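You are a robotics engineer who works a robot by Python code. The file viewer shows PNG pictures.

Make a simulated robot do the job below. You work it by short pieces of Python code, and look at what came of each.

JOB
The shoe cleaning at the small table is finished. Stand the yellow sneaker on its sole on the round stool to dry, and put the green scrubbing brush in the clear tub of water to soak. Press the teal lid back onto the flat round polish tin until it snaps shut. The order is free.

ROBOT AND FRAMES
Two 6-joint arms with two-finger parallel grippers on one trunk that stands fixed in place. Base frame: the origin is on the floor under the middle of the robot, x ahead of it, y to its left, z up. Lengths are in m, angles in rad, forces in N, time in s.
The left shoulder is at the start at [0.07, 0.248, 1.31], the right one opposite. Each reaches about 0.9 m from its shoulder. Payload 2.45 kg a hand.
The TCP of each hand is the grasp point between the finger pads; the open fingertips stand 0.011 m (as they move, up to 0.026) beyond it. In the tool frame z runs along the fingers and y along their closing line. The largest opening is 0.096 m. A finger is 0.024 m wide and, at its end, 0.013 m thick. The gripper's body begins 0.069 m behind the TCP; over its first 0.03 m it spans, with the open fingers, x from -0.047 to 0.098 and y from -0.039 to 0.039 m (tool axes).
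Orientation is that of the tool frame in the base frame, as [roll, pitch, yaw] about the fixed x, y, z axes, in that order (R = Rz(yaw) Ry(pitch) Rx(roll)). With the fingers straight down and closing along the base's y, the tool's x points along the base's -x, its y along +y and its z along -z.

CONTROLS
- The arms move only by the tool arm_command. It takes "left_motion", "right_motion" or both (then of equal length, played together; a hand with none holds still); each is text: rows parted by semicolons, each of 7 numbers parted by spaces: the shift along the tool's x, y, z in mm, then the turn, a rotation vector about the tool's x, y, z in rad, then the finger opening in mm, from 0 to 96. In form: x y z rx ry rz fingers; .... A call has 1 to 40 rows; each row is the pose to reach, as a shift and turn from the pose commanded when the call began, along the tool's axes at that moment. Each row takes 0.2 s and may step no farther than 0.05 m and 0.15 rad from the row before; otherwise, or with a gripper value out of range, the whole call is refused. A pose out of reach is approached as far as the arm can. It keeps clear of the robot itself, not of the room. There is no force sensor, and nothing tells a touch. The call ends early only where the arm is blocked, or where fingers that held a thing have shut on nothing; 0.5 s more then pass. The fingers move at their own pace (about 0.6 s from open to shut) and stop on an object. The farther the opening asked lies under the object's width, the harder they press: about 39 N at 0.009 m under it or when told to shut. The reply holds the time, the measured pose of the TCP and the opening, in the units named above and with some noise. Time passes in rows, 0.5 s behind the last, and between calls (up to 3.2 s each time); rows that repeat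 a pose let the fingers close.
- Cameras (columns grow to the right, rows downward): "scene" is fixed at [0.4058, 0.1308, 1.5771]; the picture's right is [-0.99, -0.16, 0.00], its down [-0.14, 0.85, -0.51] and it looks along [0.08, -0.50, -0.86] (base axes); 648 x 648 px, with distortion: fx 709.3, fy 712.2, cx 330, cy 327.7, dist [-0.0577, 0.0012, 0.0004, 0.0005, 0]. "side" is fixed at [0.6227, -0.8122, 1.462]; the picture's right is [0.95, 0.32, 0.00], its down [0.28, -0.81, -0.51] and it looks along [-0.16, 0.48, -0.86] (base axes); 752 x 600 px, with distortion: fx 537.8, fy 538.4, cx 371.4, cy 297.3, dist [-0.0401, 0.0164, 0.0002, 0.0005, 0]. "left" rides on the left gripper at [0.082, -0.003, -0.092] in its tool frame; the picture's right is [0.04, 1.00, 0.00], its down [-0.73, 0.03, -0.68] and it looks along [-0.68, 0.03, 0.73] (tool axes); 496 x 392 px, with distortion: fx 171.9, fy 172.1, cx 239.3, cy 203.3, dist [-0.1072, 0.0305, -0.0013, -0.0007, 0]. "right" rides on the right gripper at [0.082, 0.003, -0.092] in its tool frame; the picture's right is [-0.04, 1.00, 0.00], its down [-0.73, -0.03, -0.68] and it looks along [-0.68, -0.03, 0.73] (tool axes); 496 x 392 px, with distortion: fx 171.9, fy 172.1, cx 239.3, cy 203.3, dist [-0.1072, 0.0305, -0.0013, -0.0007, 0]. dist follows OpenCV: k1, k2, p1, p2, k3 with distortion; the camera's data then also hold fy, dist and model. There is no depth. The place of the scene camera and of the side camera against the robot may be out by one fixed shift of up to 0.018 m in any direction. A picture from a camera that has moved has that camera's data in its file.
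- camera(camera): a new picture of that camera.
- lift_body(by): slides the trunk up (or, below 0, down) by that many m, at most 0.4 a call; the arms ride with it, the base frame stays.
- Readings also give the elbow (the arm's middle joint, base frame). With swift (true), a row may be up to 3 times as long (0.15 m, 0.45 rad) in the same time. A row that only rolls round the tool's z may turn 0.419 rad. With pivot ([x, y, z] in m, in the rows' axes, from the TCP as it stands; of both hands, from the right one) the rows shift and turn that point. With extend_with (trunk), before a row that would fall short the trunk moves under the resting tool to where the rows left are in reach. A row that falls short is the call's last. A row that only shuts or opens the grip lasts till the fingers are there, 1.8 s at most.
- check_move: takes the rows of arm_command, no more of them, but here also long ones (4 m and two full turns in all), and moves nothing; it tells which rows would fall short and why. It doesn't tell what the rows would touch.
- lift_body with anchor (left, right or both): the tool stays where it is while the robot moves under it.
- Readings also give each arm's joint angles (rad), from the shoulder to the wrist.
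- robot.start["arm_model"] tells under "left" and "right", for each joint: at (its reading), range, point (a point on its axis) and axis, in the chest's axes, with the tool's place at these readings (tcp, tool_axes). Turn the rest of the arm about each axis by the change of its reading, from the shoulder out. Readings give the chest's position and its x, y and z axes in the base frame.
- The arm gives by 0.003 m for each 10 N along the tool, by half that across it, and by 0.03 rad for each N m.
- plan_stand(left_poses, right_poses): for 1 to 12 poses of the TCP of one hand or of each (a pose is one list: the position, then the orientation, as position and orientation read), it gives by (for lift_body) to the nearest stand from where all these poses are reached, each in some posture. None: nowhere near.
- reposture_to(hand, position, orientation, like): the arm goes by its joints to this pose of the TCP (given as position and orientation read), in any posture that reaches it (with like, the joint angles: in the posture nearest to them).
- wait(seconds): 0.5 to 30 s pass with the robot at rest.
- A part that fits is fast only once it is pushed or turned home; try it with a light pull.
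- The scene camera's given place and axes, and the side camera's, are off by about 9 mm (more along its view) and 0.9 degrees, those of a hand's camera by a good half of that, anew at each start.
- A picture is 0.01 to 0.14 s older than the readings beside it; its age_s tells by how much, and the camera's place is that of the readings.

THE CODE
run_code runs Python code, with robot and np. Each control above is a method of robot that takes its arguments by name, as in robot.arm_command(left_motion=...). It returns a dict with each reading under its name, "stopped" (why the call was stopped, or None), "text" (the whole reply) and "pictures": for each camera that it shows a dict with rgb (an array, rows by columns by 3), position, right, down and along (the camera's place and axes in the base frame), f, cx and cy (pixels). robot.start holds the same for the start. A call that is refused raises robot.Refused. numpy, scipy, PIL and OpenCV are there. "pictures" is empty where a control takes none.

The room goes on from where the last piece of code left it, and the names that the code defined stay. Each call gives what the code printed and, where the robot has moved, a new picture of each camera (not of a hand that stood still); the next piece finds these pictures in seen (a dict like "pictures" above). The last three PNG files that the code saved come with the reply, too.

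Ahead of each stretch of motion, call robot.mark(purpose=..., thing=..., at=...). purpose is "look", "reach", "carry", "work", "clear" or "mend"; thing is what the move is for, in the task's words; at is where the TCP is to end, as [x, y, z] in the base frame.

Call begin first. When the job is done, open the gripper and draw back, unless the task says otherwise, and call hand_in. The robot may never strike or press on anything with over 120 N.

Request:
begin()

```text
The code runs in /workdir/runs/start0.
clock: 0.0
left_position: [0.5641, 0.2474, 0.8931]
left_orientation: [3.14, 0.001, -3.141]
left_width: 0.0958
left_joint angles: [1.869, 0.002, 0.0, 1.569, 0.0, -0.297, -0.002]
left_elbow: [0.4378, 0.2509, 1.3912]
right_position: [0.3081, -0.4487, 0.9277]
right_orientation: [3.139, 0.0, 3.14]
right_width: 0.0958
right_joint angles: [2.429, 1.459, 0.0, 2.264, 1.133, 0.979, -2.272]
right_elbow: [0.1187, -0.6211, 1.3205]
trunk travel left (down, up): [-0.794, 0.046]
chest position: [0.0044, -0.0024, 1.3099]
chest axes: [[1.0, -0.0002, -0.0033], [0.0002, 1.0, 0.0015], [0.0033, -0.0015, 1.0]]
at 0 s; pictures: scene, right, left, side
```

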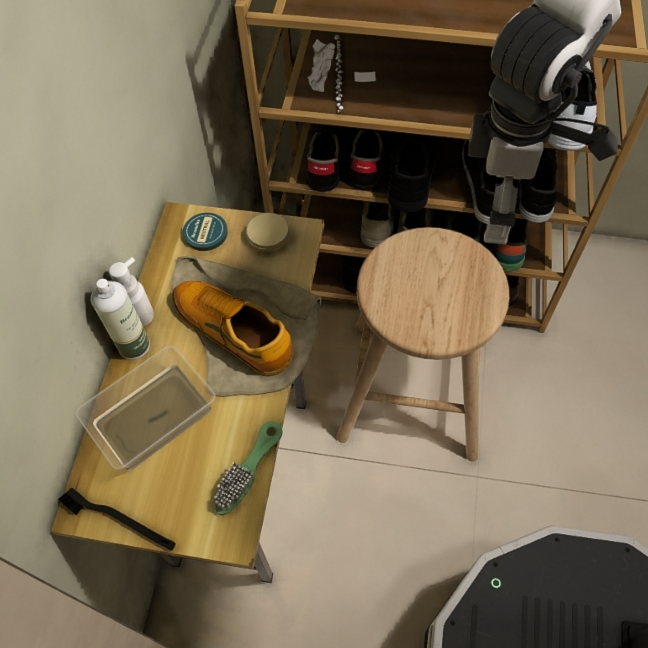

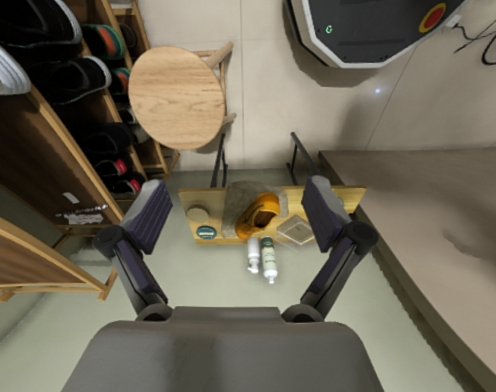

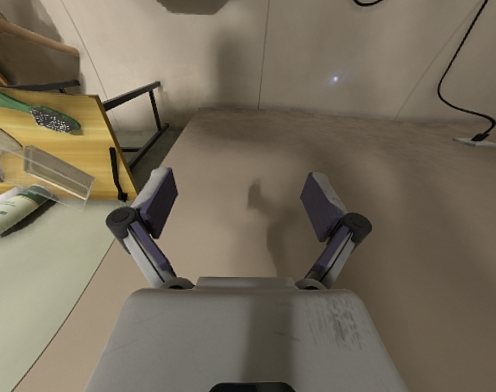

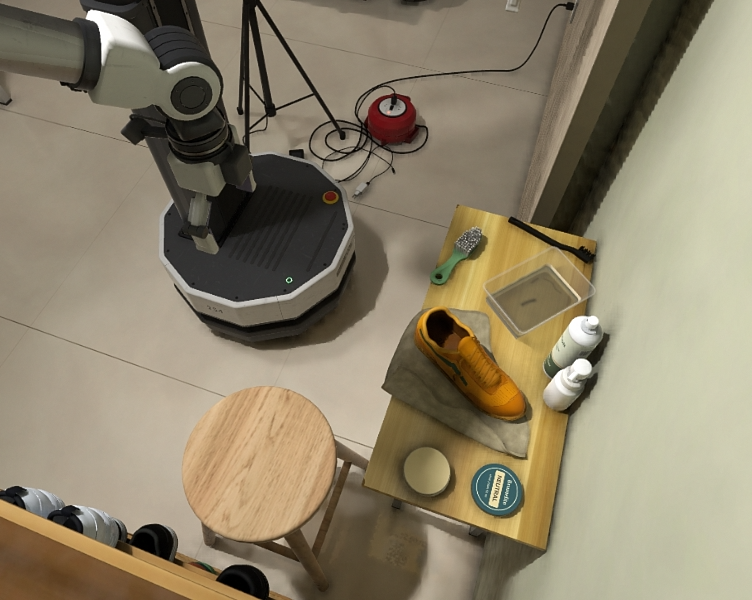

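```python
import cv2, os, json
from PIL import Image
S=robot.start
print(S.keys())
for k,v in S.items():
    if k not in('pictures','text'): print(k, v)
for k,p in S['pictures'].items():
    print(k,{a:(b if a!='rgb' else b.shape) for a,b in p.items()})
print(os.listdir('.'))
def crop(p,box,s,name):
    im=p['rgb'] if isinstance(p,dict) else p
    x0,y0,x1,y1=box
    c=cv2.resize(np.ascontiguousarray(im[y0:y1,x0:x1]),None,fx=s,fy=s,interpolation=cv2.INTER_CUBIC)
    Image.fromarray(c).save(name); return c
P0=S['pictures']
crop(P0['scene'],(40,180,340,590),3,'a.png')
crop(P0['side'],(350,190,620,560),3,'b.png')
```

```text
dict_keys(['stopped', 'text', 'clock', 'left_position', 'left_orientation', 'left_width', 'left_joint angles', 'left_elbow', 'right_position', 'right_orientation', 'right_width', 'right_joint angles', 'right_elbow', 'trunk travel left (down, up)', 'chest position', 'chest axes', 'pictures', 'arm_model'])
stopped None
clock 0.0
left_position [0.5641, 0.2474, 0.8931]
left_orientation [3.14, 0.001, -3.141]
left_width 0.0958
left_joint angles [1.869, 0.002, 0.0, 1.569, 0.0, -0.297, -0.002]
left_elbow [0.4378, 0.2509, 1.3912]
right_position [0.3081, -0.4487, 0.9277]
right_orientation [3.139, 0.0, 3.14]
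right_width 0.0958
right_joint angles [2.429, 1.459, 0.0, 2.264, 1.133, 0.979, -2.272]
right_elbow [0.1187, -0.6211, 1.3205]
trunk travel left (down, up) [-0.794, 0.046]
chest position [0.0044, -0.0024, 1.3099]
chest axes [[1.0, -0.0002, -0.0033], [0.0002, 1.0, 0.0015], [0.0033, -0.0015, 1.0]]
arm_model {'left': {'at': [1.86942, 0.0014, 0.0, 1.56957, 0.00035, -0.29636, -0.00175], 'range': [[-1.15192, 2.96706], [-0.40143, 2.56563], [0.0, 0.0], [0.03491, 2.51327], [-2.86234, 2.86234], [-2.00713, 2.00713], [-3.00197, 3.00197]], 'point': [[0.0657, 0.1779, 0.0002], [0.0657, 0.2502, 0.0001], [0.1733, 0.2504, 0.0336], [0.4337, 0.2508, 0.0823], [0.493, 0.2508, -0.0035], [0.5562, 0.2505, -0.2055], [0.5566, 0.2503, -0.2605]], 'axis': [[0.0, -1.0, 0.0015], [-0.2974, 0.0014, 0.9547], [0.0, 0.0, 0.0], [-0.0014, 1.0, -0.0019], [-0.2987, 0.0014, 0.9544], [0.0017, -1.0, 0.002], [-0.007, 0.002, 1.0]], 'slides': [False, False, False, False, False, False, False], 'tcp': [0.5576, 0.25, -0.4121], 'tool_axes': [[-1.0, 0.0, -0.007], [0.0, 1.0, -0.002], [0.007, -0.002, -1.0]]}, 'right': {'at': [2.43002, 1.45927, 0.0, 2.26299, 1.13254, 0.9793, -2.27294], 'range': [[-1.15192, 2.96706], [-0.40143, 2.56563], [0.0, 0.0], [0.03491, 2.51327], [-2.86234, 2.86234], [-2.00713, 2.00713], [-3.00197, 3.00197]], 'point': [[0.0657, -0.174, 0.0007], [0.0657, -0.2463, 0.0008], [0.0738, -0.3583, 0.0105], [0.1164, -0.6197, 0.013], [0.1868, -0.5804, -0.0532], [0.3008, -0.4463, -0.1707], [0.301, -0.4464, -0.2257]], 'axis': [[0.0, -1.0, 0.0015], [0.7595, -0.001, -0.6505], [0.0, 0.0, 0.0], [0.6464, 0.1124, 0.7547], [0.5385, 0.6334, -0.5556], [-0.7637, 0.6455, -0.0043], [0.0047, -0.001, -1.0]], 'slides': [False, False, False, False, False, False, False], 'tcp': [0.3017, -0.4465, -0.3773], 'tool_axes': [[-1.0, -0.0004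, -0.0047], [-0.0004, 1.0, -0.001], [0.0047, -0.001, -1.0]]}}
scene {'position': array([0.4058, 0.1308, 1.5771]), 'right': array([-0.9866, -0.1631,  0.    ]), 'down': array([-0.1402,  0.8476, -0.5118]), 'along': array([ 0.0835, -0.5049, -0.8591]), 'f': 709.3, 'cx': 330.0, 'cy': 327.7, 'fy': 712.2, 'dist': array([-0.0577,  0.0012,  0.0004,  0.0005,  0.    ]), 'model': 'radial', 'age_s': 0.052, 'rgb': (648, 648, 3)}
right {'position': array([ 0.2269, -0.4452,  1.0209]), 'right': array([0.0401, 0.9992, 0.002 ]), 'down': array([ 0.7335, -0.0307,  0.6789]), 'along': array([ 0.6785, -0.0258, -0.7342]), 'f': 171.9, 'cx': 239.3, 'cy': 203.3, 'fy': 172.1, 'dist': array([-0.1072,  0.0305, -0.0013, -0.0007,  0.    ]), 'model': 'radial', 'age_s': 0.025, 'rgb': (392, 496, 3)}
left {'position': array([0.4813, 0.2434, 0.9856]), 'right': array([-3.810e-02,  9.993e-01, -4.000e-04]), 'down': array([0.733 , 0.0282, 0.6796]), 'along': array([ 0.6791,  0.0256, -0.7336]), 'f': 171.9, 'cx': 239.3, 'cy': 203.3, 'fy': 172.1, 'dist': array([-0.1072,  0.0305, -0.0013, -0.0007,  0.    ]), 'model': 'radial', 'age_s': 0.024, 'rgb': (392, 496, 3)}
side {'position': array([ 0.6227, -0.8122,  1.462 ]), 'right': array([0.9462, 0.3235, 0.    ]), 'down': array([ 0.2785, -0.8147, -0.5087]), 'along': array([-0.1645,  0.4813, -0.861 ]), 'f': 537.8, 'cx': 371.4, 'cy': 297.3, 'fy': 538.4, 'dist': array([-0.0401,  0.0164,  0.0002,  0.0005,  0.    ]), 'model': 'radial', 'age_s': 0.052, 'rgb': (600, 752, 3)}
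['now.json', '.link', '.new', '.mark', '.shown', 'printed.txt', 'pics']
at 0 s; pictures: a.png, b.png
```

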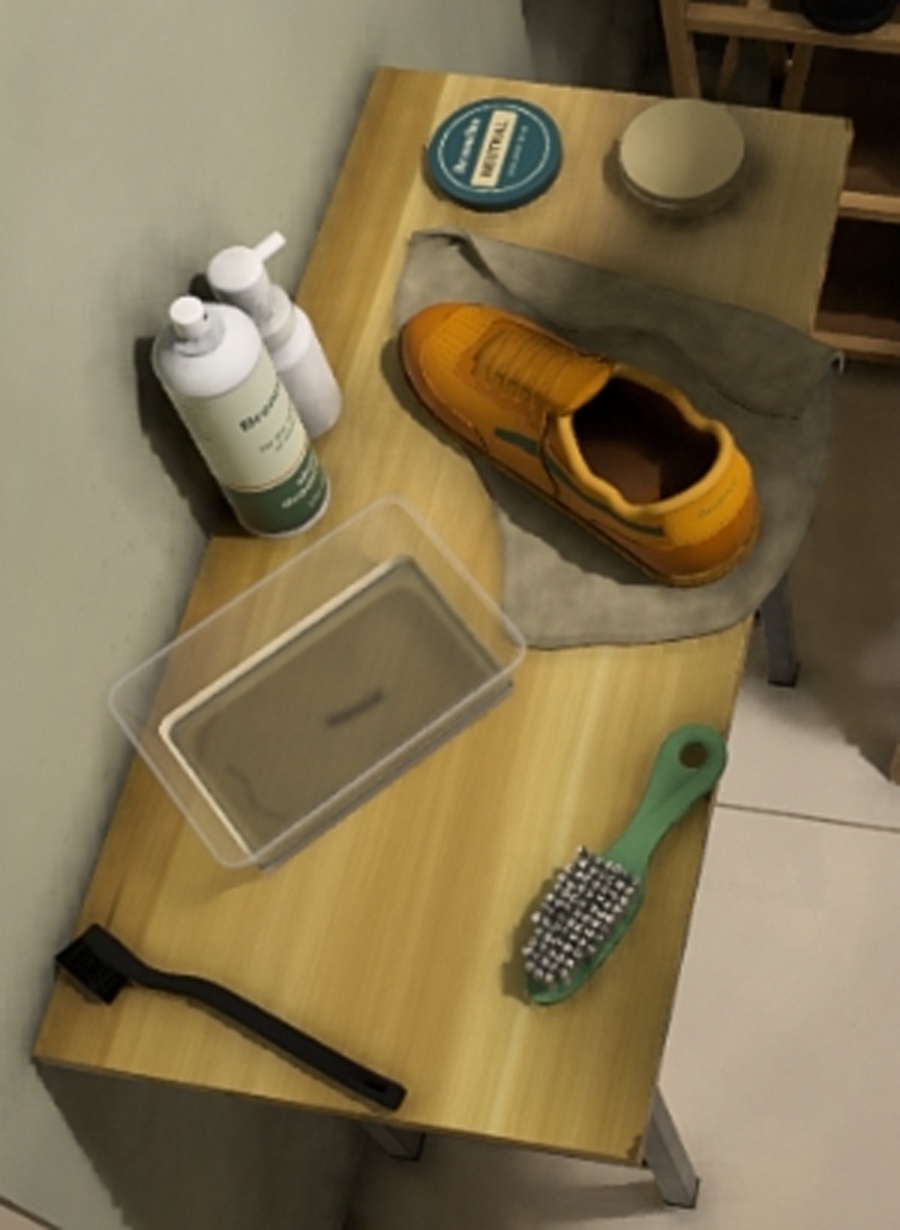

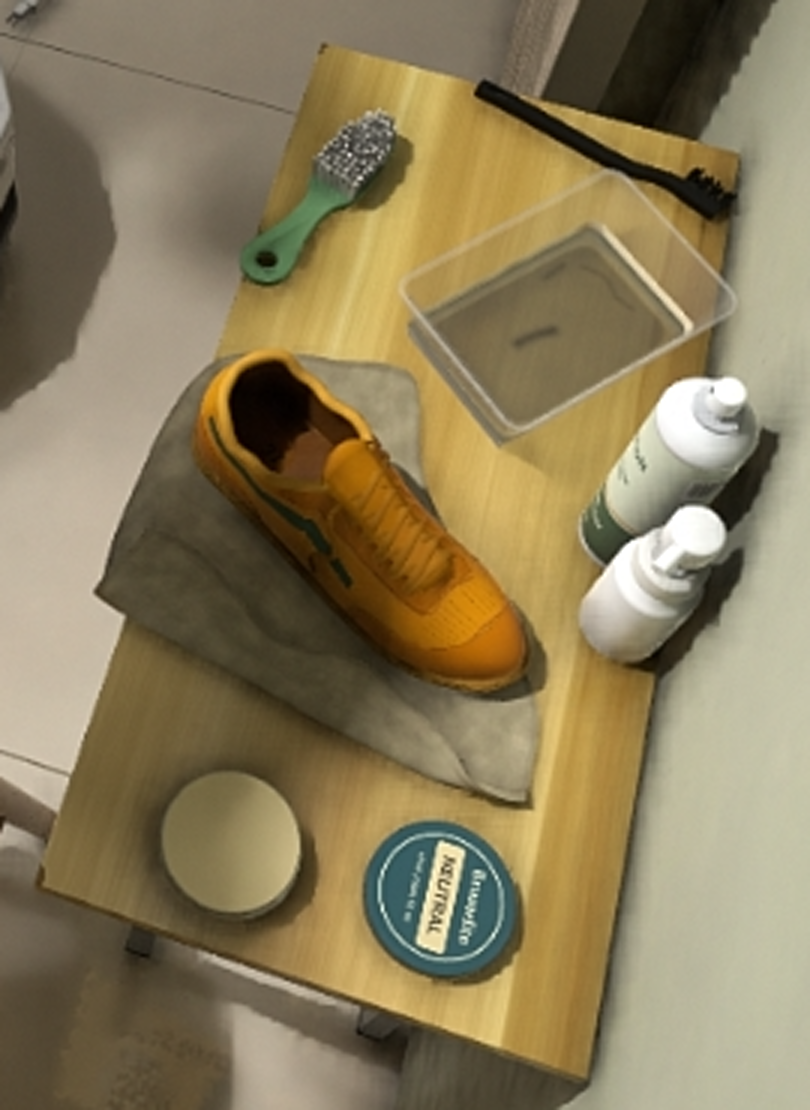

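```python
from scipy.spatial.transform import Rotation as Rot
from scipy.optimize import least_squares
np.set_printoptions(precision=4,suppress=True,linewidth=150)
def Kof(p): return np.array([[p['f'],0,p['cx']],[0,p.get('fy',p['f']),p['cy']],[0,0,1.]])
def Rof(p): return np.array([p['right'],p['down'],p['along']]).T
def ray(p,uv):
    n=cv2.undistortPointsIter(np.array([[uv]],float),Kof(p),np.array(p['dist'],float),None,None,(3,50,1e-9))[0,0]
    d=Rof(p)@np.array([n[0],n[1],1]); return np.array(p['position'],float),d/np.linalg.norm(d)
def proj(p,X):
    X=np.atleast_2d(np.array(X,float)); c=(X-p['position'])@Rof(p)
    return cv2.projectPoints(c,np.zeros(3),np.zeros(3),Kof(p),np.array(p['dist'],float))[0][:,0]
def onz(p,uv,z):
    o,d=ray(p,uv); return o+d*(z-o[2])/d[2]
def tri(*obs):
    A=np.zeros((3,3));b=np.zeros(3);rs=[ray(p,uv) for p,uv in obs]
    for o,d in rs:
        M=np.eye(3)-np.outer(d,d);A+=M;b+=M@o
    X=np.linalg.solve(A,b)
    return X,[round(float(np.linalg.norm(np.cross(X-o,d))),4) for o,d in rs]
sc=lambda u,v:(40+(u+.5)/3-.5,180+(v+.5)/3-.5)
sd=lambda u,v:(350+(u+.5)/3-.5,190+(v+.5)/3-.5)
C,D=P0['scene'],P0['side']
pairs={'t_xl_ys':(sc(378,67),sd(586,1078)),'t_xs_ys':(sc(851,118),sd(38,885)),'t_xs_yl':(sc(641,1162),sd(322,43)),'t_xl_yl':(sc(33,1056),sd(740,153)),
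'lid':(sc(495,148),sd(441,897)),'tin':(sc(682,149),sd(231,841)),'hole':(sc(693,754),sd(266,260)),
'blackend':(sc(400,1096),sd(480,88)),'can':(sc(187,309),sd(729,391)),
'tub1':(sc(388,494),sd(520,432)),'tub2':(sc(527,650),sd(400,287)),'tub3':(sc(232,866),sd(612,170)),'tub4':(sc(108,697),sd(738,305)),
'tongue':(sc(590,388),sd(341,450)),'stool':((433,290),(259,463))}
for k,(a,b) in pairs.items(): print(k,*tri((C,a),(D,b)))
crop(P0['right'],(110,30,390,300),4,'a.png')
crop(P0['left'],(0,60,200,260),5,'b.png')
```

```text
t_xl_ys [ 0.8373 -0.6545  0.5998] [0.0012, 0.0012]
t_xs_ys [ 0.551  -0.6555  0.606 ] [0.0032, 0.0032]
t_xs_yl [ 0.5478 -0.0585  0.5966] [0.0057, 0.0057]
t_xl_yl [ 0.8375 -0.0576  0.5939] [0.0049, 0.0049]
lid [ 0.7483 -0.5963  0.6123] [0.0022, 0.0022]
tin [ 0.6392 -0.6057  0.6212] [0.0022, 0.0022]
hole [ 0.5608 -0.251   0.6074] [0.0036, 0.0036]
blackend [ 0.6605 -0.0676  0.603 ] [0.0048, 0.0048]
can [ 0.8072 -0.3606  0.7747] [0.0015, 0.0015]
tub1 [ 0.7313 -0.3447  0.6522] [0.0016, 0.0016]
tub2 [ 0.6437 -0.2728  0.6515] [0.0038, 0.0038]
tub3 [ 0.7506 -0.1456  0.6506] [0.0031, 0.0031]
tub4 [ 0.8376 -0.2174  0.6475] [0.0034, 0.0034]
tongue [ 0.6378 -0.4039  0.6824] [0.0017, 0.0017]
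stool [ 0.3391 -0.6514  0.4396] [0.0053, 0.0053]
at 0 s; pictures: a.png, b.png
```

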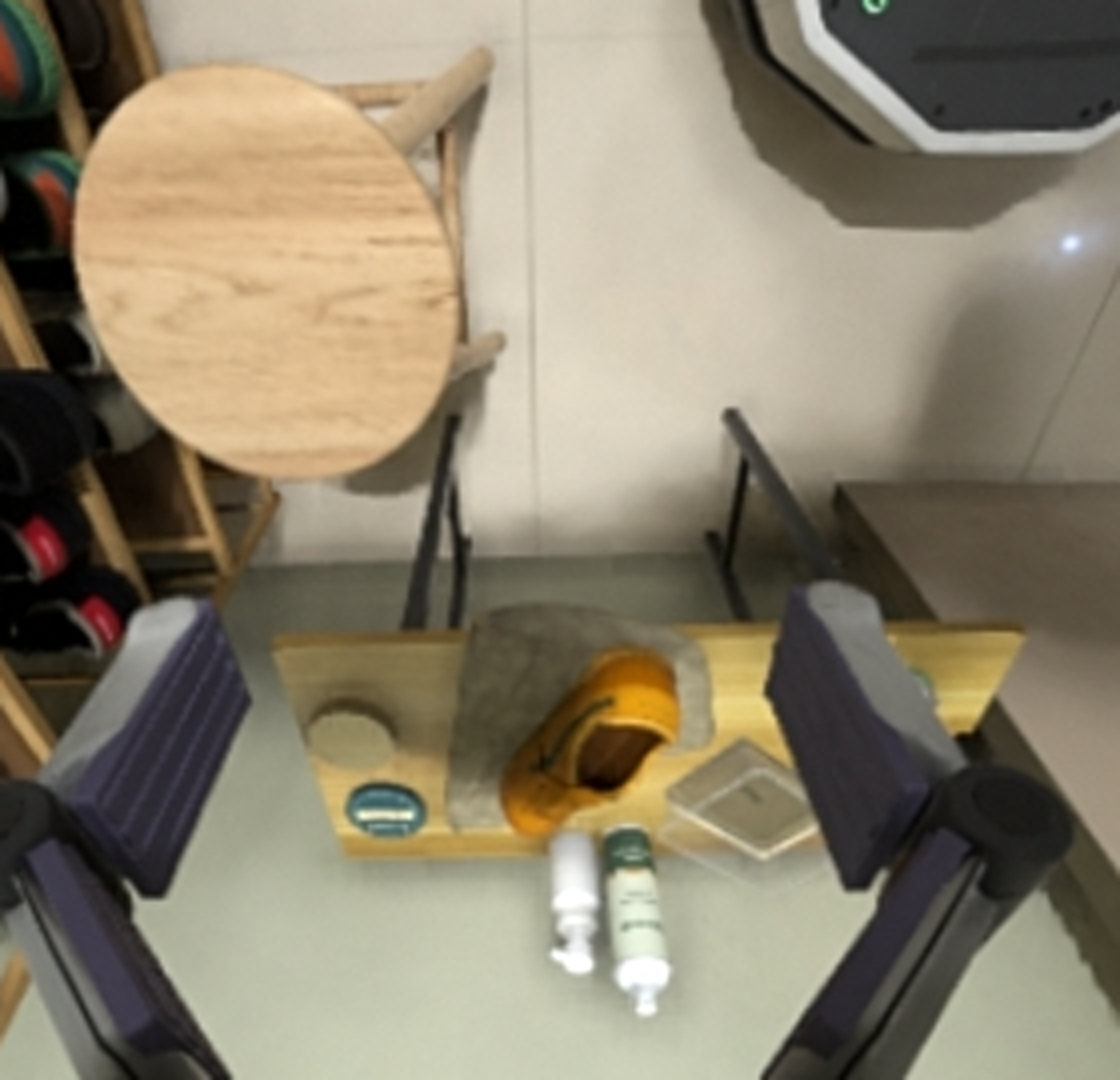

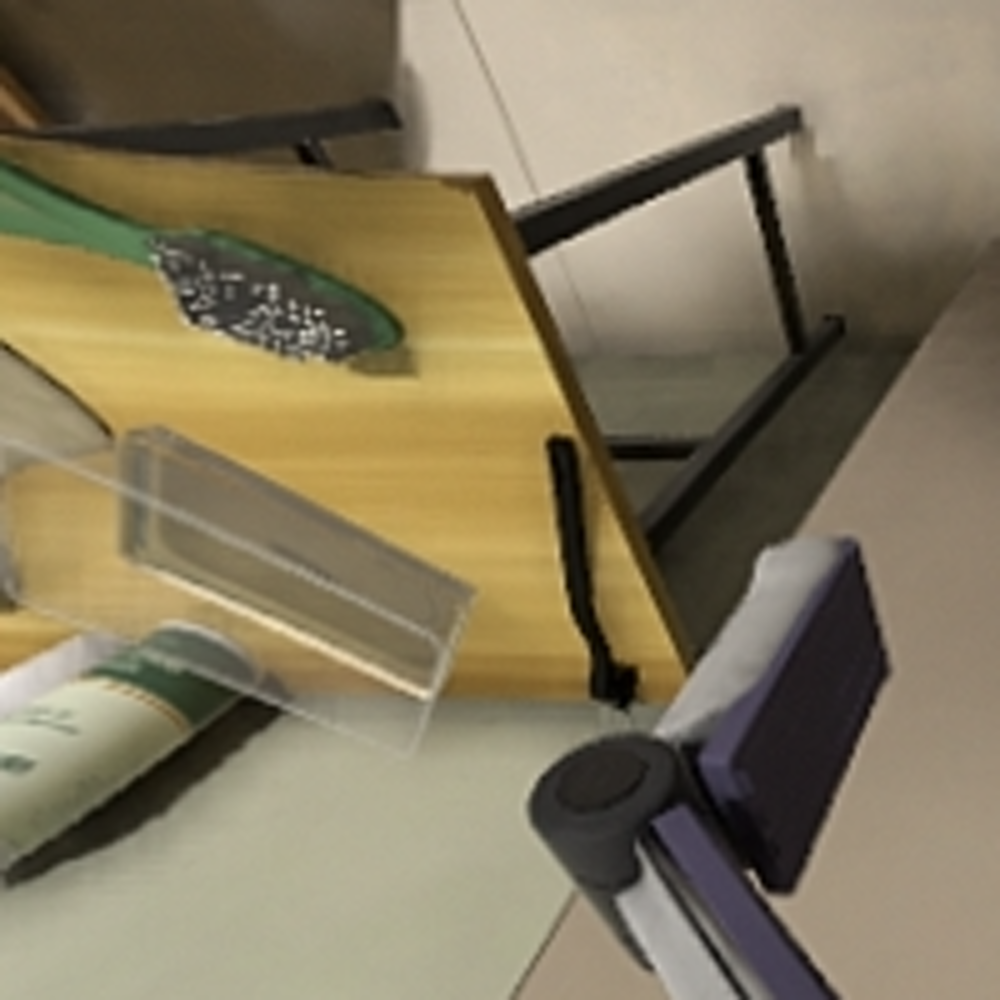

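```python
def avgpic(cam,n=6):
    ps=[robot.camera(camera=cam)['pictures'][cam] for i in range(n)]
    p=dict(ps[-1]); p['rgb']=np.clip(np.mean([q['rgb'].astype(float) for q in ps],0)+.5,0,255).astype(np.uint8)
    for k in('position','right','down','along'): p[k]=np.mean([q[k] for q in ps],0)
    U,_,Vt=np.linalg.svd(Rof(p));R=U@Vt
    p['right'],p['down'],p['along']=R.T
    return p
A0={c:avgpic(c,5) for c in('scene','side','left','right')}
for c in A0: print(c,A0[c]['position'],A0[c]['along'])
L,Rr=A0['left'],A0['right']
print('wardrobe', onz(L,(198,109),0),onz(L,(440,120),0),onz(Rr,(319,151),0),onz(Rr,(480,148),0))
print('wall',onz(Rr,(200,170),0),onz(Rr,(280,168),0))
def gridcrop(p,box,s,name=None,step=10,gam=1.0):
    im=p['rgb'] if isinstance(p,dict) else p
    x0,y0,x1,y1=box
    im=(255*(im/255.)**gam).astype(np.uint8)
    c=cv2.resize(np.ascontiguousarray(im[y0:y1,x0:x1]),None,fx=s,fy=s,interpolation=cv2.INTER_CUBIC)
    for x in range(-(-x0//step)*step,x1,step):
        u=int((x-x0+.5)*s); cv2.line(c,(u,0),(u,8),(255,0,255),1); cv2.putText(c,str(x),(u-12,20),0,.38,(255,0,255),1)
    for y in range(-(-y0//step)*step,y1,step):
        v=int((y-y0+.5)*s); cv2.line(c,(0,v),(8,v),(255,0,255),1); cv2.putText(c,str(y),(10,v+4),0,.38,(255,0,255),1)
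    if name: Image.fromarray(c).save(name)
    return c
gridcrop(A0['scene'],(160,190,330,270),7,'a.png')
gridcrop(A0['side'],(355,430,555,560),6,'b.png')
gridcrop(A0['scene'],(195,410,305,530),8,'c.png')
print(robot.camera(camera='left')['text'])
```

```text
scene [0.4058 0.1308 1.5771] [ 0.0835 -0.5049 -0.8591]
side [ 0.6227 -0.8122  1.462 ] [-0.1645  0.4813 -0.861 ]
left [0.4813 0.2434 0.9856] [ 0.6791  0.0256 -0.7336]
right [ 0.2269 -0.4452  1.0209] [ 0.6785 -0.0258 -0.7342]
wardrobe [0.7216 0.033  0.    ] [0.6979 1.4127 0.    ] [0.7317 0.0539 0.    ] [0.7401 1.1492 0.    ]
wall [ 0.8464 -0.7397  0.    ] [ 0.8529 -0.1887  0.    ]
taken
at 0 s; pictures: a.png, b.png, c.png
```

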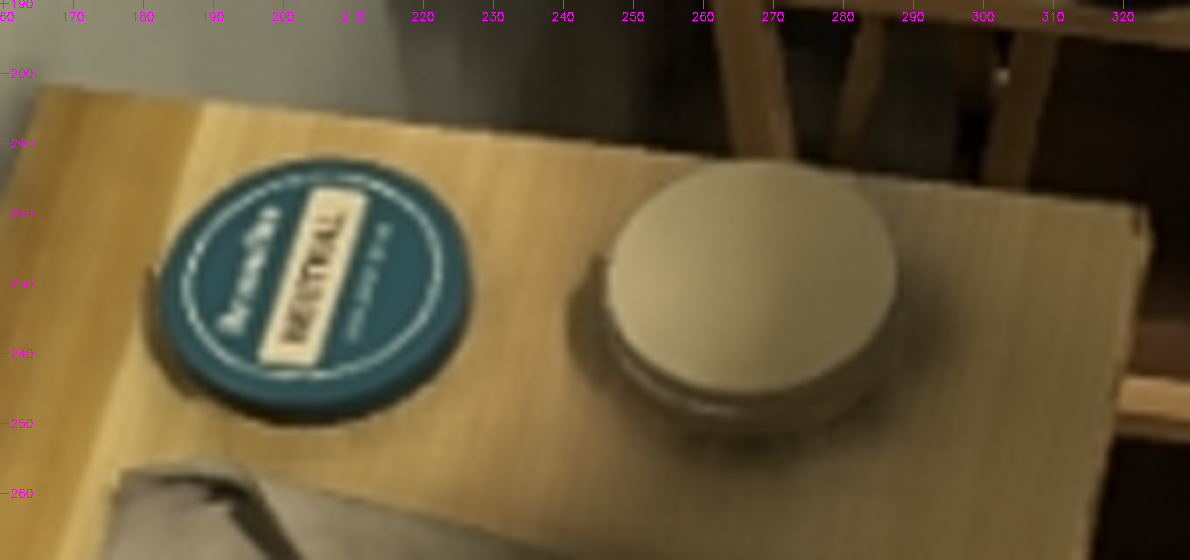

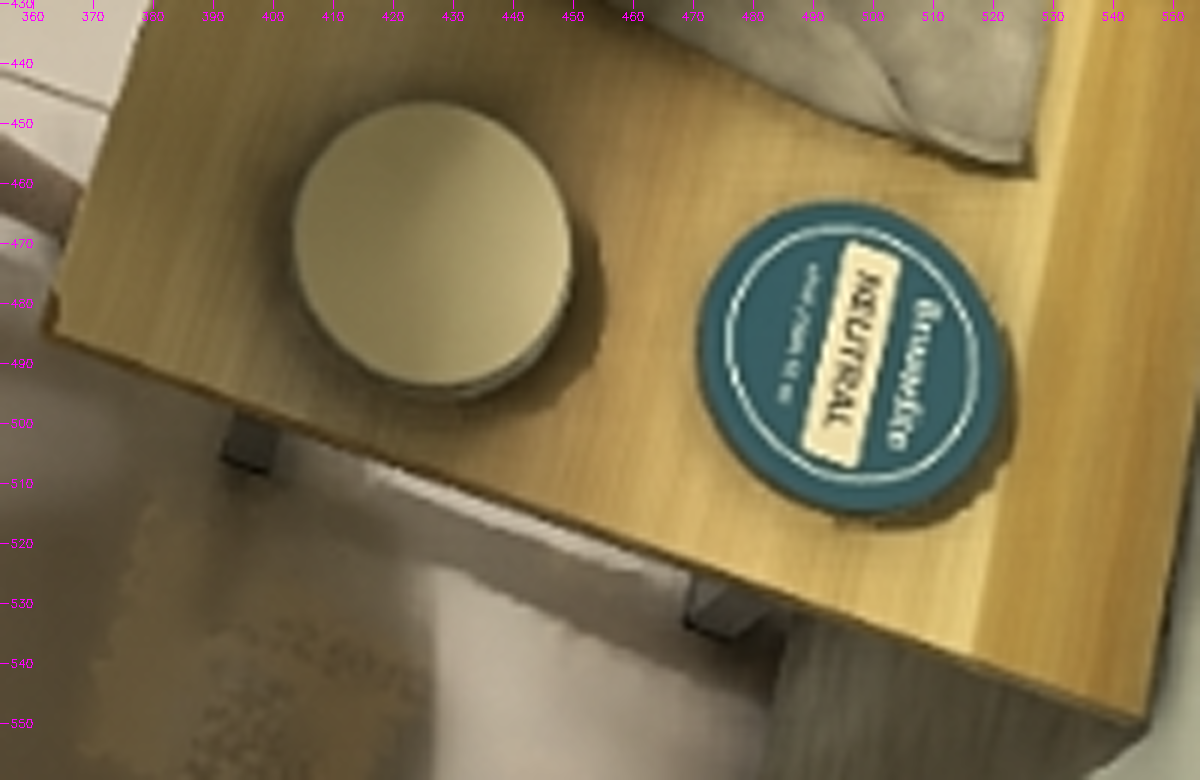

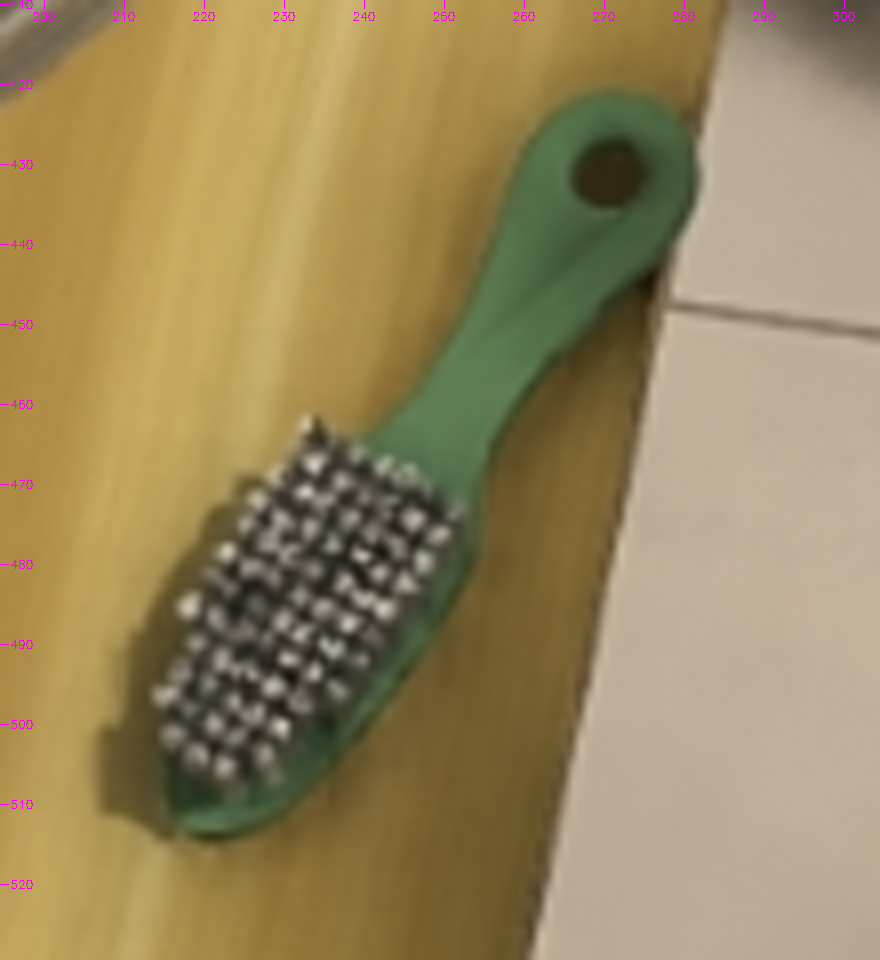

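```python
gridcrop(A0['scene'],(160,250,330,405),7,'a.png',gam=.8)
gridcrop(A0['side'],(375,290,545,465),6,'b.png',gam=.8)
gridcrop(A0['side'],(415,195,610,345),6,'c.png')
```

```text
at 0 s; pictures: a.png, b.png, c.png
```

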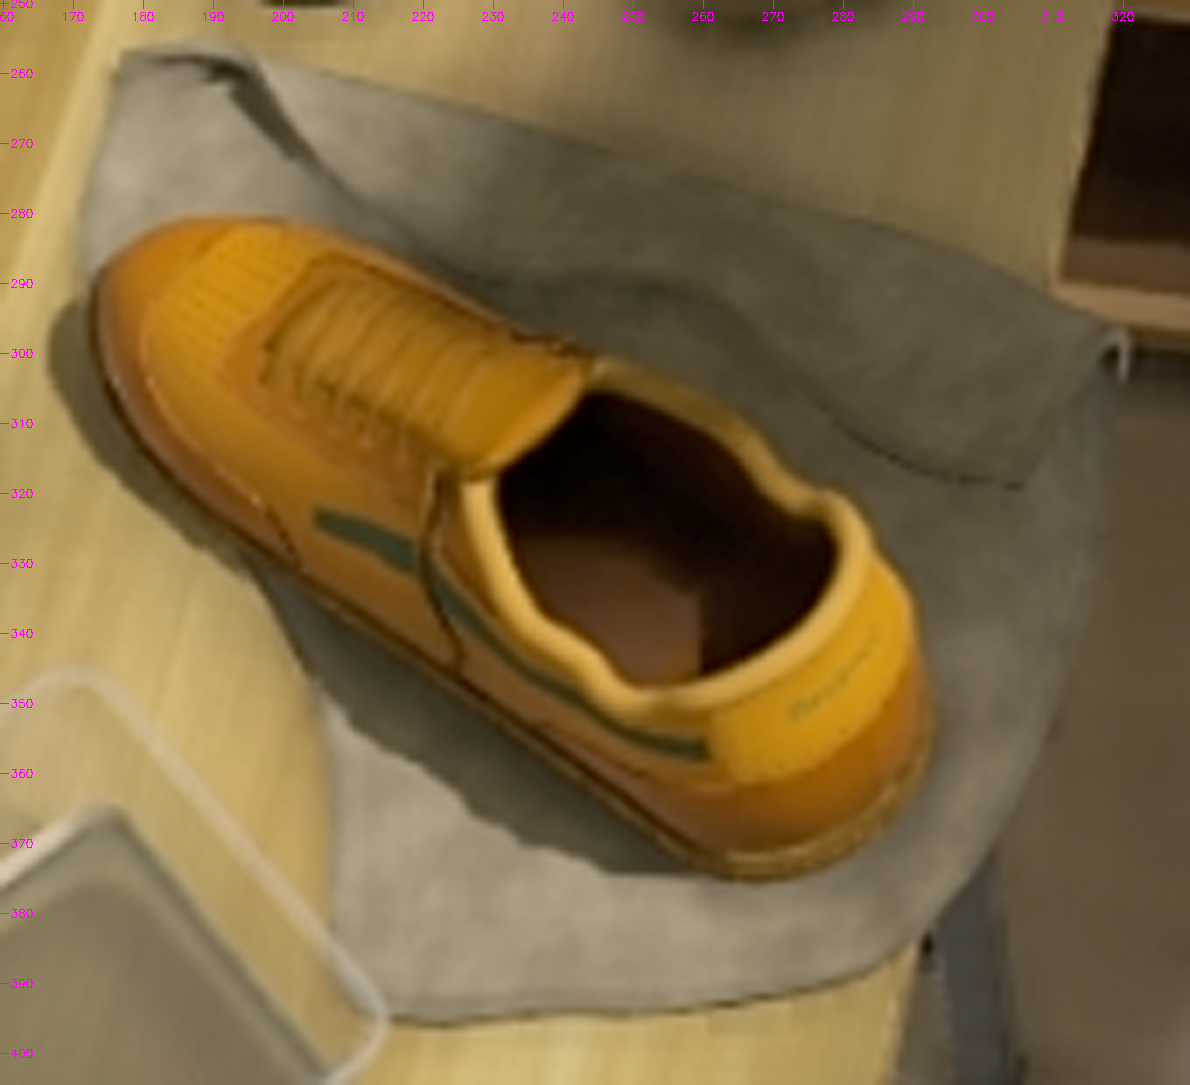

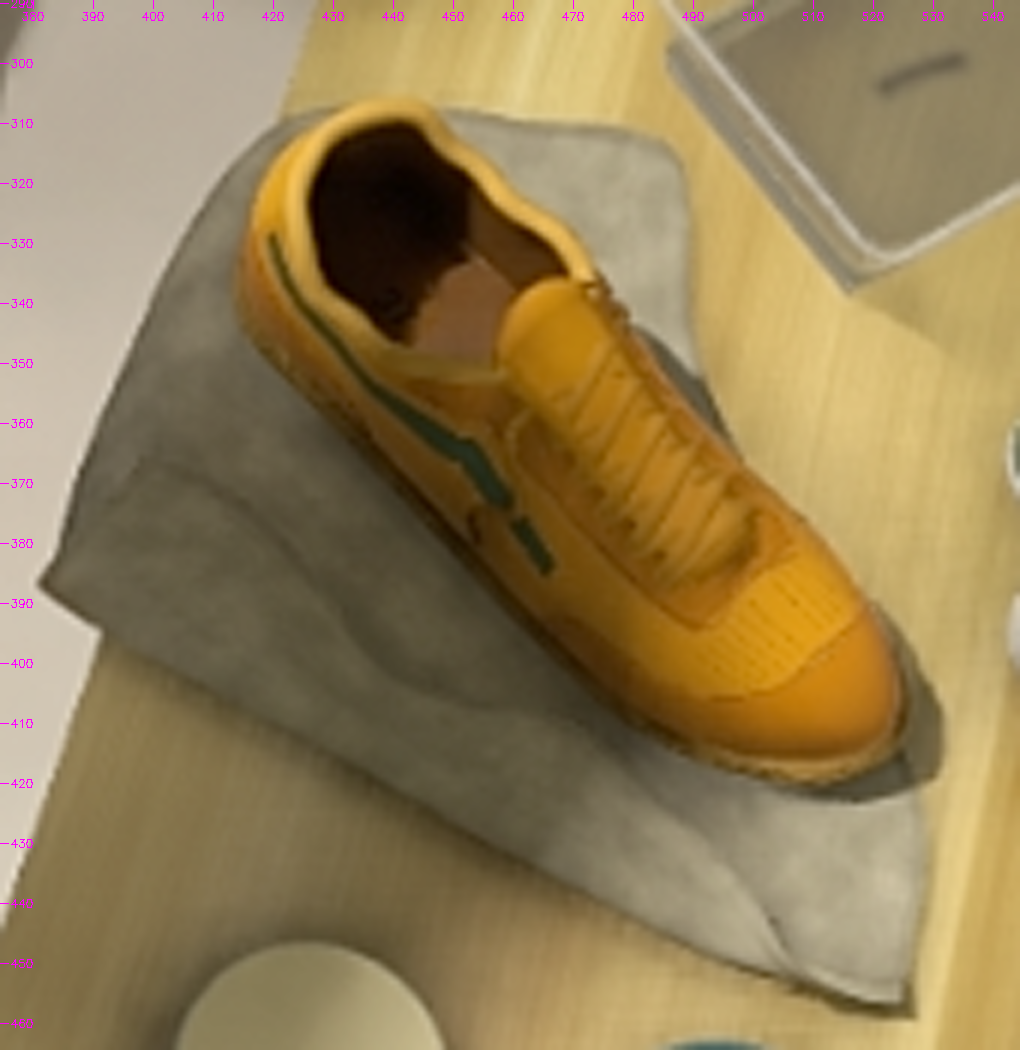

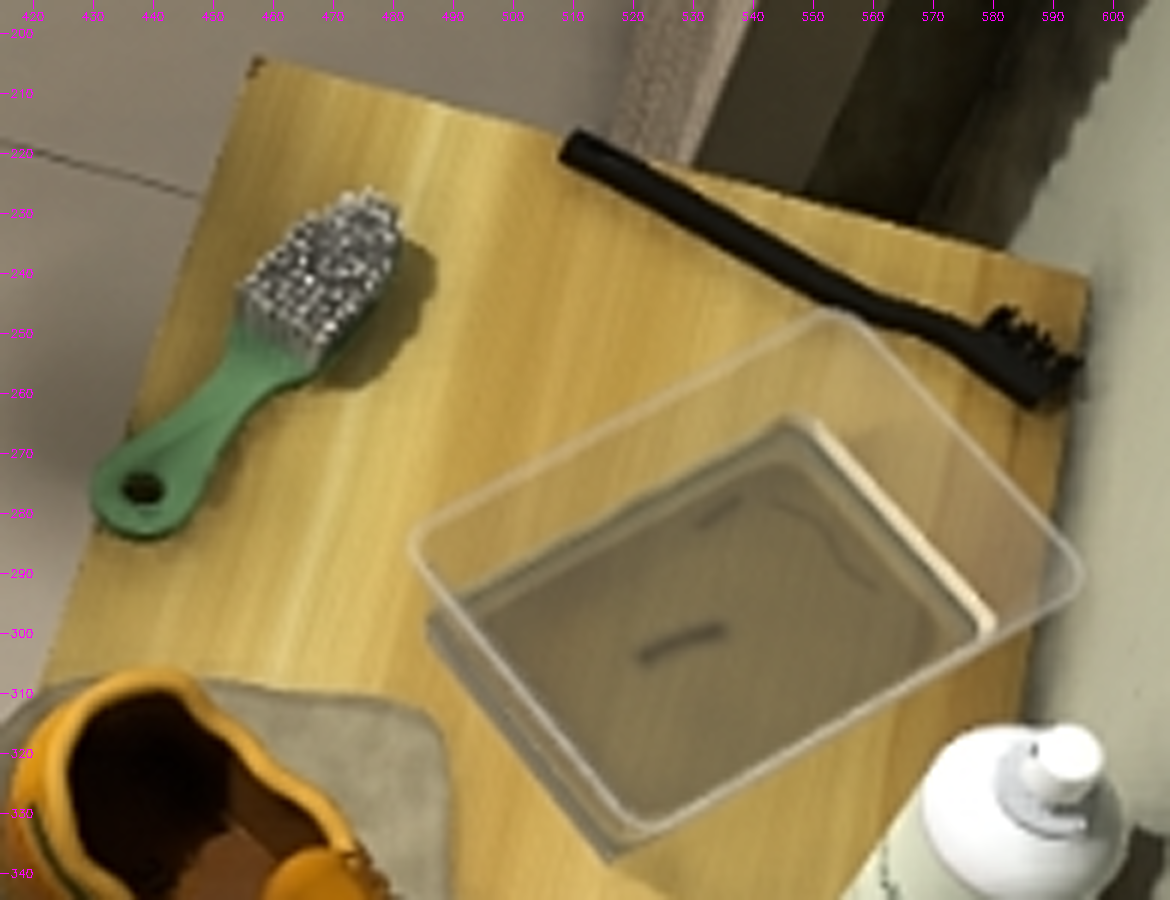

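```python
gridcrop(A0['scene'],(320,90,630,480),3,'a.png',gam=.7,step=20)
gridcrop(A0['side'],(100,100,380,600),2,'b.png',gam=.7,step=20)
gridcrop(A0['right'],(0,0,496,392),2,'c.png',gam=.7,step=20)
```

```text
at 0 s; pictures: a.png, b.png, c.png
```

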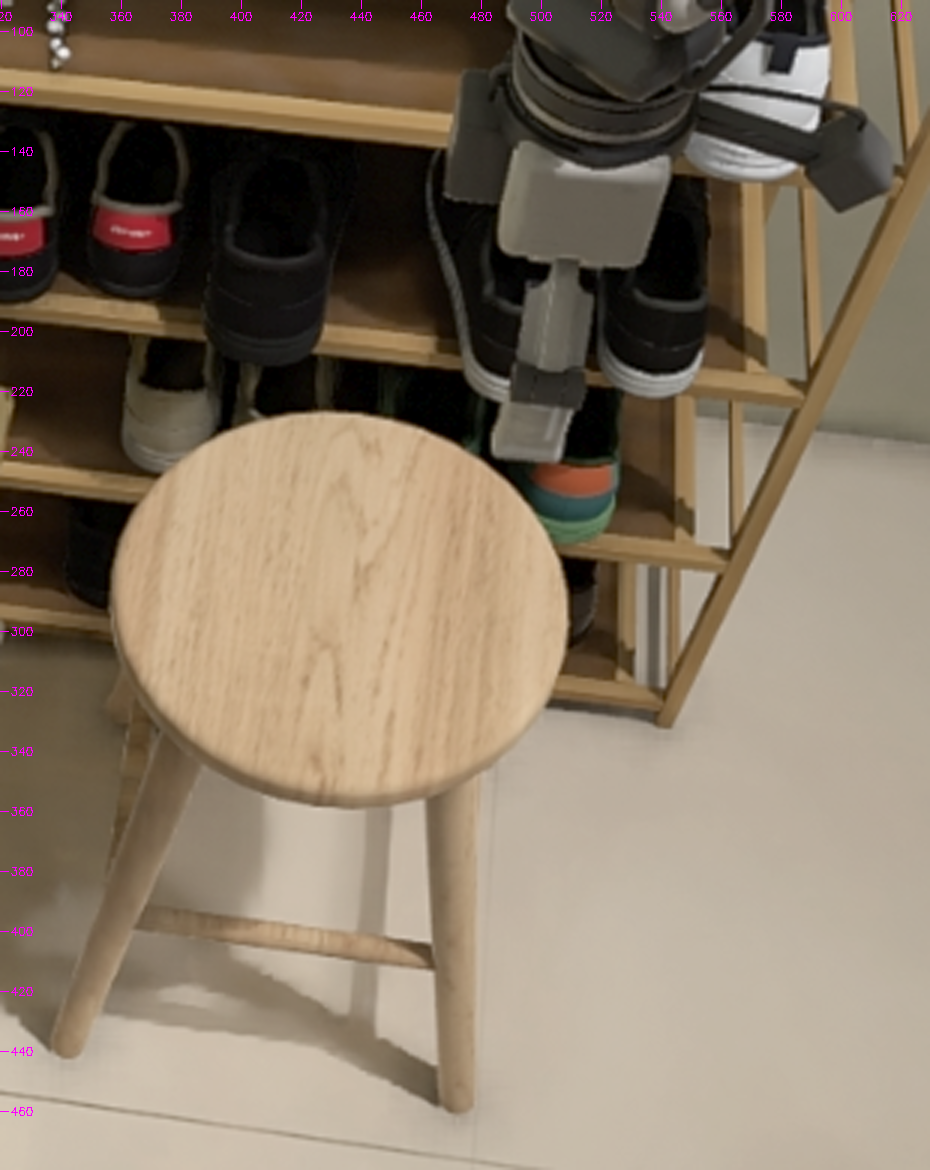

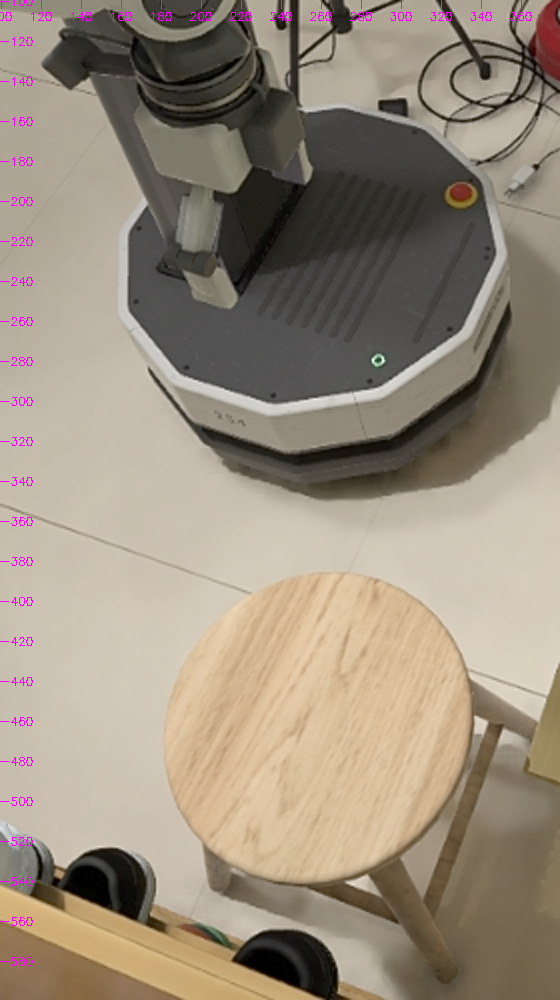

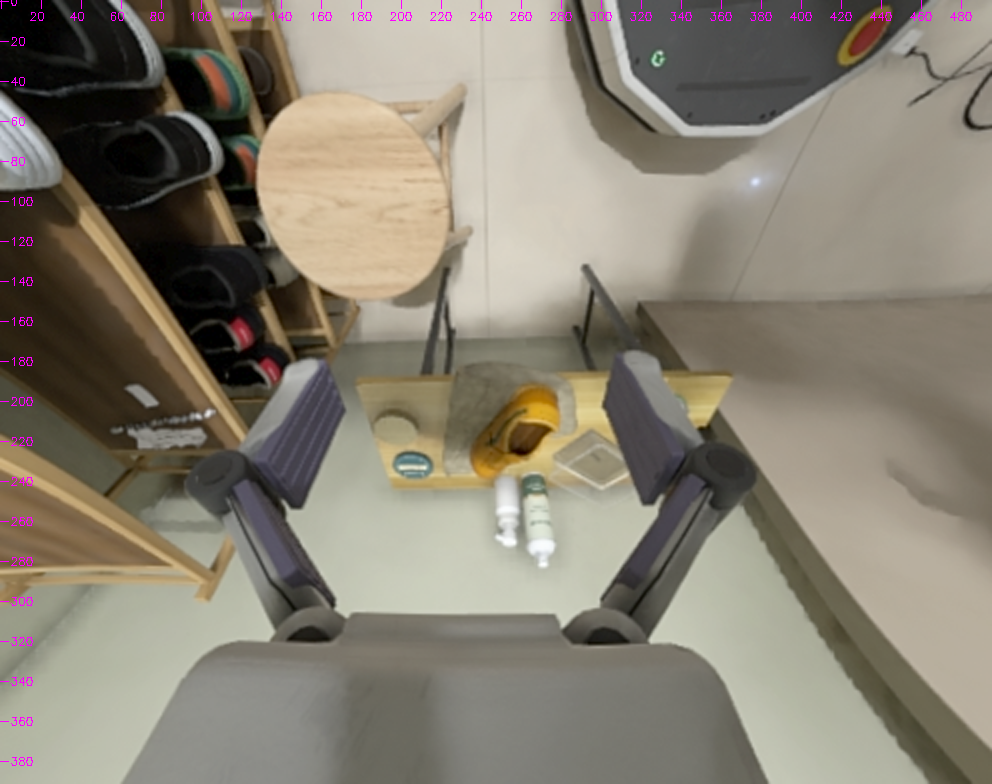

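```python
def cv(x0,y0,s): return lambda u,v:(x0+(u+.5)/s-.5,y0+(v+.5)/s-.5)
sa=cv(160,190,7);sb=cv(355,430,6);scb=cv(195,410,8);sdc=cv(415,195,6);ra=cv(110,30,4);la=cv(0,60,5);ss=cv(160,250,7);ds=cv(375,290,6);st=cv(320,90,3);dt=cv(100,100,2)
def corr(p,d):
    q=dict(p);R=Rof(p);q['position']=p['position']+R@d[:3];R2=R@Rot.from_rotvec(d[3:]).as_matrix()
    q['right'],q['down'],q['along']=R2.T;return q
V={'s':('scene',A0['scene']),'d':('side',A0['side']),'r0':('right',A0['right']),'l0':('left',A0['left'])}
F={'T1':{'s':sa(42,84),'d':sb(1147,720),'r0':ra(345,857)},
'T2':{'s':sa(1148,205),'d':sb(42,331),'r0':ra(274,647)},
'T3':{'s':sc(641,1162),'d':sdc(255,56),'r0':ra(1025,638),'l0':la(473,183)},
'T4':{'s':sc(33,1056),'d':sdc(1089,276)},
'led':{'s':(495.7,582.5),'d':dt(378,359.5),'r0':(328.5,29)},
'lid':{'s':sa(312,276),'d':sb(851,355),'r0':ra(386,811)},
'tin':{'s':sa(752,277),'d':sb(432,243),'r0':ra(351,741)},
'hole':{'s':scb(609,173),'d':sdc(144,489)},
'can':{'s':sc(187,309),'d':sdc(1070,753),'r0':ra(646,1005)},
'mark1':{'s':sc(381,696),'d':sdc(642,657)},'mark2':{'s':sc(328,724),'d':sdc(724,630)},
'blk':{'s':sc(400,1096),'d':sdc(570,143),'l0':la(560,440)},
'cross':{'s':(477.5,477),'r0':ra(526,38)},
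'cloth':{'s':ss(124,54),'d':ds(903,1000)},
}
def BA(F,V,extra=None):
    cams=['scene','side','right','left'];names=list(F)
    X0=np.array([tri(*[(V[v][1],uv) for v,uv in F[n].items()])[0] for n in names])
    def res(x):
        d=dict(zip(cams,x[:24].reshape(4,6)));X=dict(zip(names,x[24:].reshape(-1,3)));r=[]
        for v,(c,p) in V.items():
            ns=[n for n in names if v in F[n]]
            if ns: r+=list(((proj(corr(p,d[c]),[X[n] for n in ns])-np.array([F[n][v] for n in ns]))/.5).ravel())
        for c in cams:
            s=np.array([.009,.009,.012,.009,.009,.009]) if c in('scene','side') else np.array([.0025,.0025,.004,.005,.005,.005])
            r+=list(d[c]/s)
        zs=np.array([X[t][2] for t in('T1','T2','T3','T4')]);r+=list((zs-zs.mean())/.0005)
        r.append(X['cross'][2]/.002)
        if extra: r+=extra(d,X)
        return np.array(r)
    o=least_squares(res,np.r_[np.zeros(24),X0.ravel()],loss='soft_l1',f_scale=2,x_scale=.01)
    return dict(zip(cams,o.x[:24].reshape(4,6))),dict(zip(names,o.x[24:].reshape(-1,3))),o
dc,X,o=BA(F,V)
print(o.cost,dc)
for n in X: print(n,X[n],{v:np.round(proj(corr(V[v][1],dc[V[v][0]]),X[n])[0]-F[n][v],1) for v in F[n]})
C,D,Rr,L=[corr(A0[c],dc[c]) for c in('scene','side','right','left')]
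tp=np.array(S['right_position'])
print('fingers',proj(C,tp+[0,.061,-.011]),proj(A0['scene'],tp+[0,.061,-.011]),st(527,460),proj(D,tp+[0,-.061,-.011]),proj(A0['side'],tp+[0,-.061,-.011]),dt(214,303))
print('rack',onz(C,st(665,725),0),onz(Rr,ra(275,490),0))
```

```text
14.883066184353698 {'scene': array([-0.0056, -0.0024, -0.0012, -0.0063, -0.0022,  0.0127]), 'side': array([ 0.0026, -0.0018, -0.0047,  0.0014, -0.0014, -0.0001]), 'right': array([-0.0001, -0.0035,  0.0016,  0.0001, -0.0007, -0.0102]), 'left': array([-0.    ,  0.0019, -0.001 , -0.0034, -0.0008, -0.0021])}
T1 [ 0.8418 -0.6528  0.6004] {'s': array([-0.2, -0.5]), 'd': array([-0.2, -0.1]), 'r0': array([ 0.4, -0.2])}
T2 [ 0.5533 -0.6526  0.6006] {'s': array([-0.2,  0.3]), 'd': array([-0.1,  0. ]), 'r0': array([-0.5, -0.2])}
T3 [ 0.5537 -0.0537  0.6006] {'s': array([-0.6, -0.3]), 'd': array([-0.1, -0.2]), 'r0': array([ 0. , -1.6]), 'l0': array([ 0.1, -0.3])}
T4 [ 0.8422 -0.0549  0.6005] {'s': array([-0.1, -0.1]), 'd': array([-0.1, -0.2])}
led [ 0.166  -0.1559  0.2603] {'s': array([0.2, 0. ]), 'd': array([-0.1,  0.2]), 'r0': array([0.2, 0.4])}
lid [ 0.7526 -0.5933  0.6104] {'s': array([0.2, 0.1]), 'd': array([0.1, 0.1]), 'r0': array([-0. ,  0.3])}
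tin [ 0.6427 -0.6027  0.6189] {'s': array([ 0.1, -0.1]), 'd': array([0., 0.]), 'r0': array([ 0.3, -0.1])}
hole [ 0.5657 -0.2456  0.6088] {'s': array([ 0.2, -0. ]), 'd': array([0.3, 0. ])}
can [ 0.8112 -0.3577  0.7777] {'s': array([0.2, 0.1]), 'd': array([0.2, 0. ]), 'r0': array([-0.2,  0.2])}
mark1 [ 0.7269 -0.2535  0.6058] {'s': array([0., 0.]), 'd': array([ 0., -0.])}
mark2 [ 0.7494 -0.2351  0.6051] {'s': array([0., 0.]), 'd': array([ 0., -0.])}
blk [ 0.6655 -0.0632  0.6078] {'s': array([0.2, 0.2]), 'd': array([-0. ,  0.2]), 'l0': array([-0.1,  0.6])}
cross [ 0.1698 -0.4414  0.0003] {'s': array([0. , 0.1]), 'r0': array([-0.3,  0.1])}
cloth [ 0.7847 -0.5294  0.6086] {'s': array([-0.3, -0. ]), 'd': array([-0.3,  0. ])}
fingers [[491.164 247.369]] [[485.854  251.7997]] (495.33333333333337, 243.0) [[210.8351 254.2459]] [[210.915  251.7251]] (206.75, 251.25)
rack [ 0.0262 -0.8544  0.    ] [ 0.7064 -0.8593  0.    ]
at 0 s; pictures: none, as the robot has not moved
```

```python
def ortho(p,z,xr,yr,res=.0005,gam=1.,grid=.02):
    # up = +x, right = -y
    xs=np.arange(xr[1],xr[0],-res);ys=np.arange(yr[1],yr[0],-res)
    XX,YY=np.meshgrid(xs,ys,indexing='ij');Pp=np.stack([XX,YY,np.full_like(XX,z)],-1).reshape(-1,3)
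    c=(Pp-p['position'])@Rof(p);n=c[:,:2]/c[:,2:];r2=(n**2).sum(1);k=p['dist']
    f=1+k[0]*r2+k[1]*r2**2
    u=(n[:,0]*f+2*k[2]*n[:,0]*n[:,1]+k[3]*(r2+2*n[:,0]**2))*p['f']+p['cx'];v=(n[:,1]*f+k[2]*(r2+2*n[:,1]**2)+2*k[3]*n[:,0]*n[:,1])*p['fy']+p['cy']
    im=cv2.remap(p['rgb'],u.reshape(XX.shape).astype('f4'),v.reshape(XX.shape).astype('f4'),cv2.INTER_CUBIC)
    im=(255*(im/255.)**gam).astype(np.uint8)
    if grid:
        gx=np.arange(np.ceil(xr[0]/grid),xr[1]/grid)*grid;gy=np.arange(np.ceil(yr[0]/grid),yr[1]/grid)*grid
        for x in gx:
            cv2.putText(im,'%.2f'%x,(0,int((xr[1]-x)/res)+4),0,.35,(255,0,255),1)
            for y in gy: cv2.circle(im,(int(round((yr[1]-y)/res)),int(round((xr[1]-x)/res))),1,(255,0,255),-1)
        for y in gy: cv2.putText(im,'%.2f'%abs(y),(int((yr[1]-y)/res)-12,10),0,.35,(255,0,255),1)
    return im
def save(im,n): Image.fromarray(im).save(n)
save(np.hstack([ortho(p,.610,(.53,.65),(-.29,-.10),.0004) for p in(C,D,L)]),'a.png')
save(np.hstack([ortho(p,.652,(.62,.86),(-.36,-.12),.0005) for p in(C,D,L)]),'b.png')
save(np.hstack([ortho(p,.45,(.17,.51),(-.82,-.48),.0008,grid=.05) for p in(C,D,Rr)]),'c.png')
for k,(a,b) in {'tongue':(ss(545,415),ds(525,295)),'heeltop':(ss(795,645),ds(325,140)),'collarL':(ss(475,490),ds(585,275)),'collarR':(ss(600,372),ds(497,378)),'toe':(ss(105,270),ds(870,750)),'lace':(ss(290,305),ds(735,570)),
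 'dipL':(ss(560,635),ds(505,200)),'dipR':(ss(775,480),ds(375,335)),'bristle_a':(scb(313,422),sdc(312,352)),'bristle_b':(scb(458,510),sdc(240,290)),
 'tubb1':(sc(405,558),sdc(612,860)),'tubb3':(sc(262,870),sdc(795,418)),'tubb2':(sc(513,690),sdc(428,620)),'tubb4':(sc(162,728),sdc(992,625))}.items(): print(k,*tri((C,a),(D,b)))
```

```text
tongue [ 0.6396 -0.3995  0.6844] [0.0013, 0.0013]
heeltop [ 0.5767 -0.3616  0.6687] [0.0037, 0.0037]
collarL [ 0.6532 -0.384   0.6758] [0.0007, 0.0007]
collarR [ 0.6363 -0.4198  0.6707] [0.0012, 0.0012]
toe [ 0.7665 -0.4654  0.6133] [0.0038, 0.0038]
lace [ 0.7135 -0.4418  0.6464] [0.0006, 0.0006]
dipL [ 0.6288 -0.36    0.6617] [0.0028, 0.0028]
dipR [ 0.599  -0.4092  0.6519] [0.0033, 0.0033]
bristle_a [ 0.6049 -0.1865  0.6226] [0.0017, 0.0017]
bristle_b [ 0.5764 -0.1733  0.6264] [0.0008, 0.0008]
tubb1 [ 0.7322 -0.3279  0.611 ] [0.0013, 0.0013]
tubb3 [ 0.7565 -0.1548  0.6135] [0.0006, 0.0006]
tubb2 [ 0.661  -0.2649  0.6104] [0.0, 0.0]
tubb4 [ 0.8255 -0.2153  0.6183] [0.0001, 0.0001]
at 0 s; pictures: a.png, b.png, c.png
```

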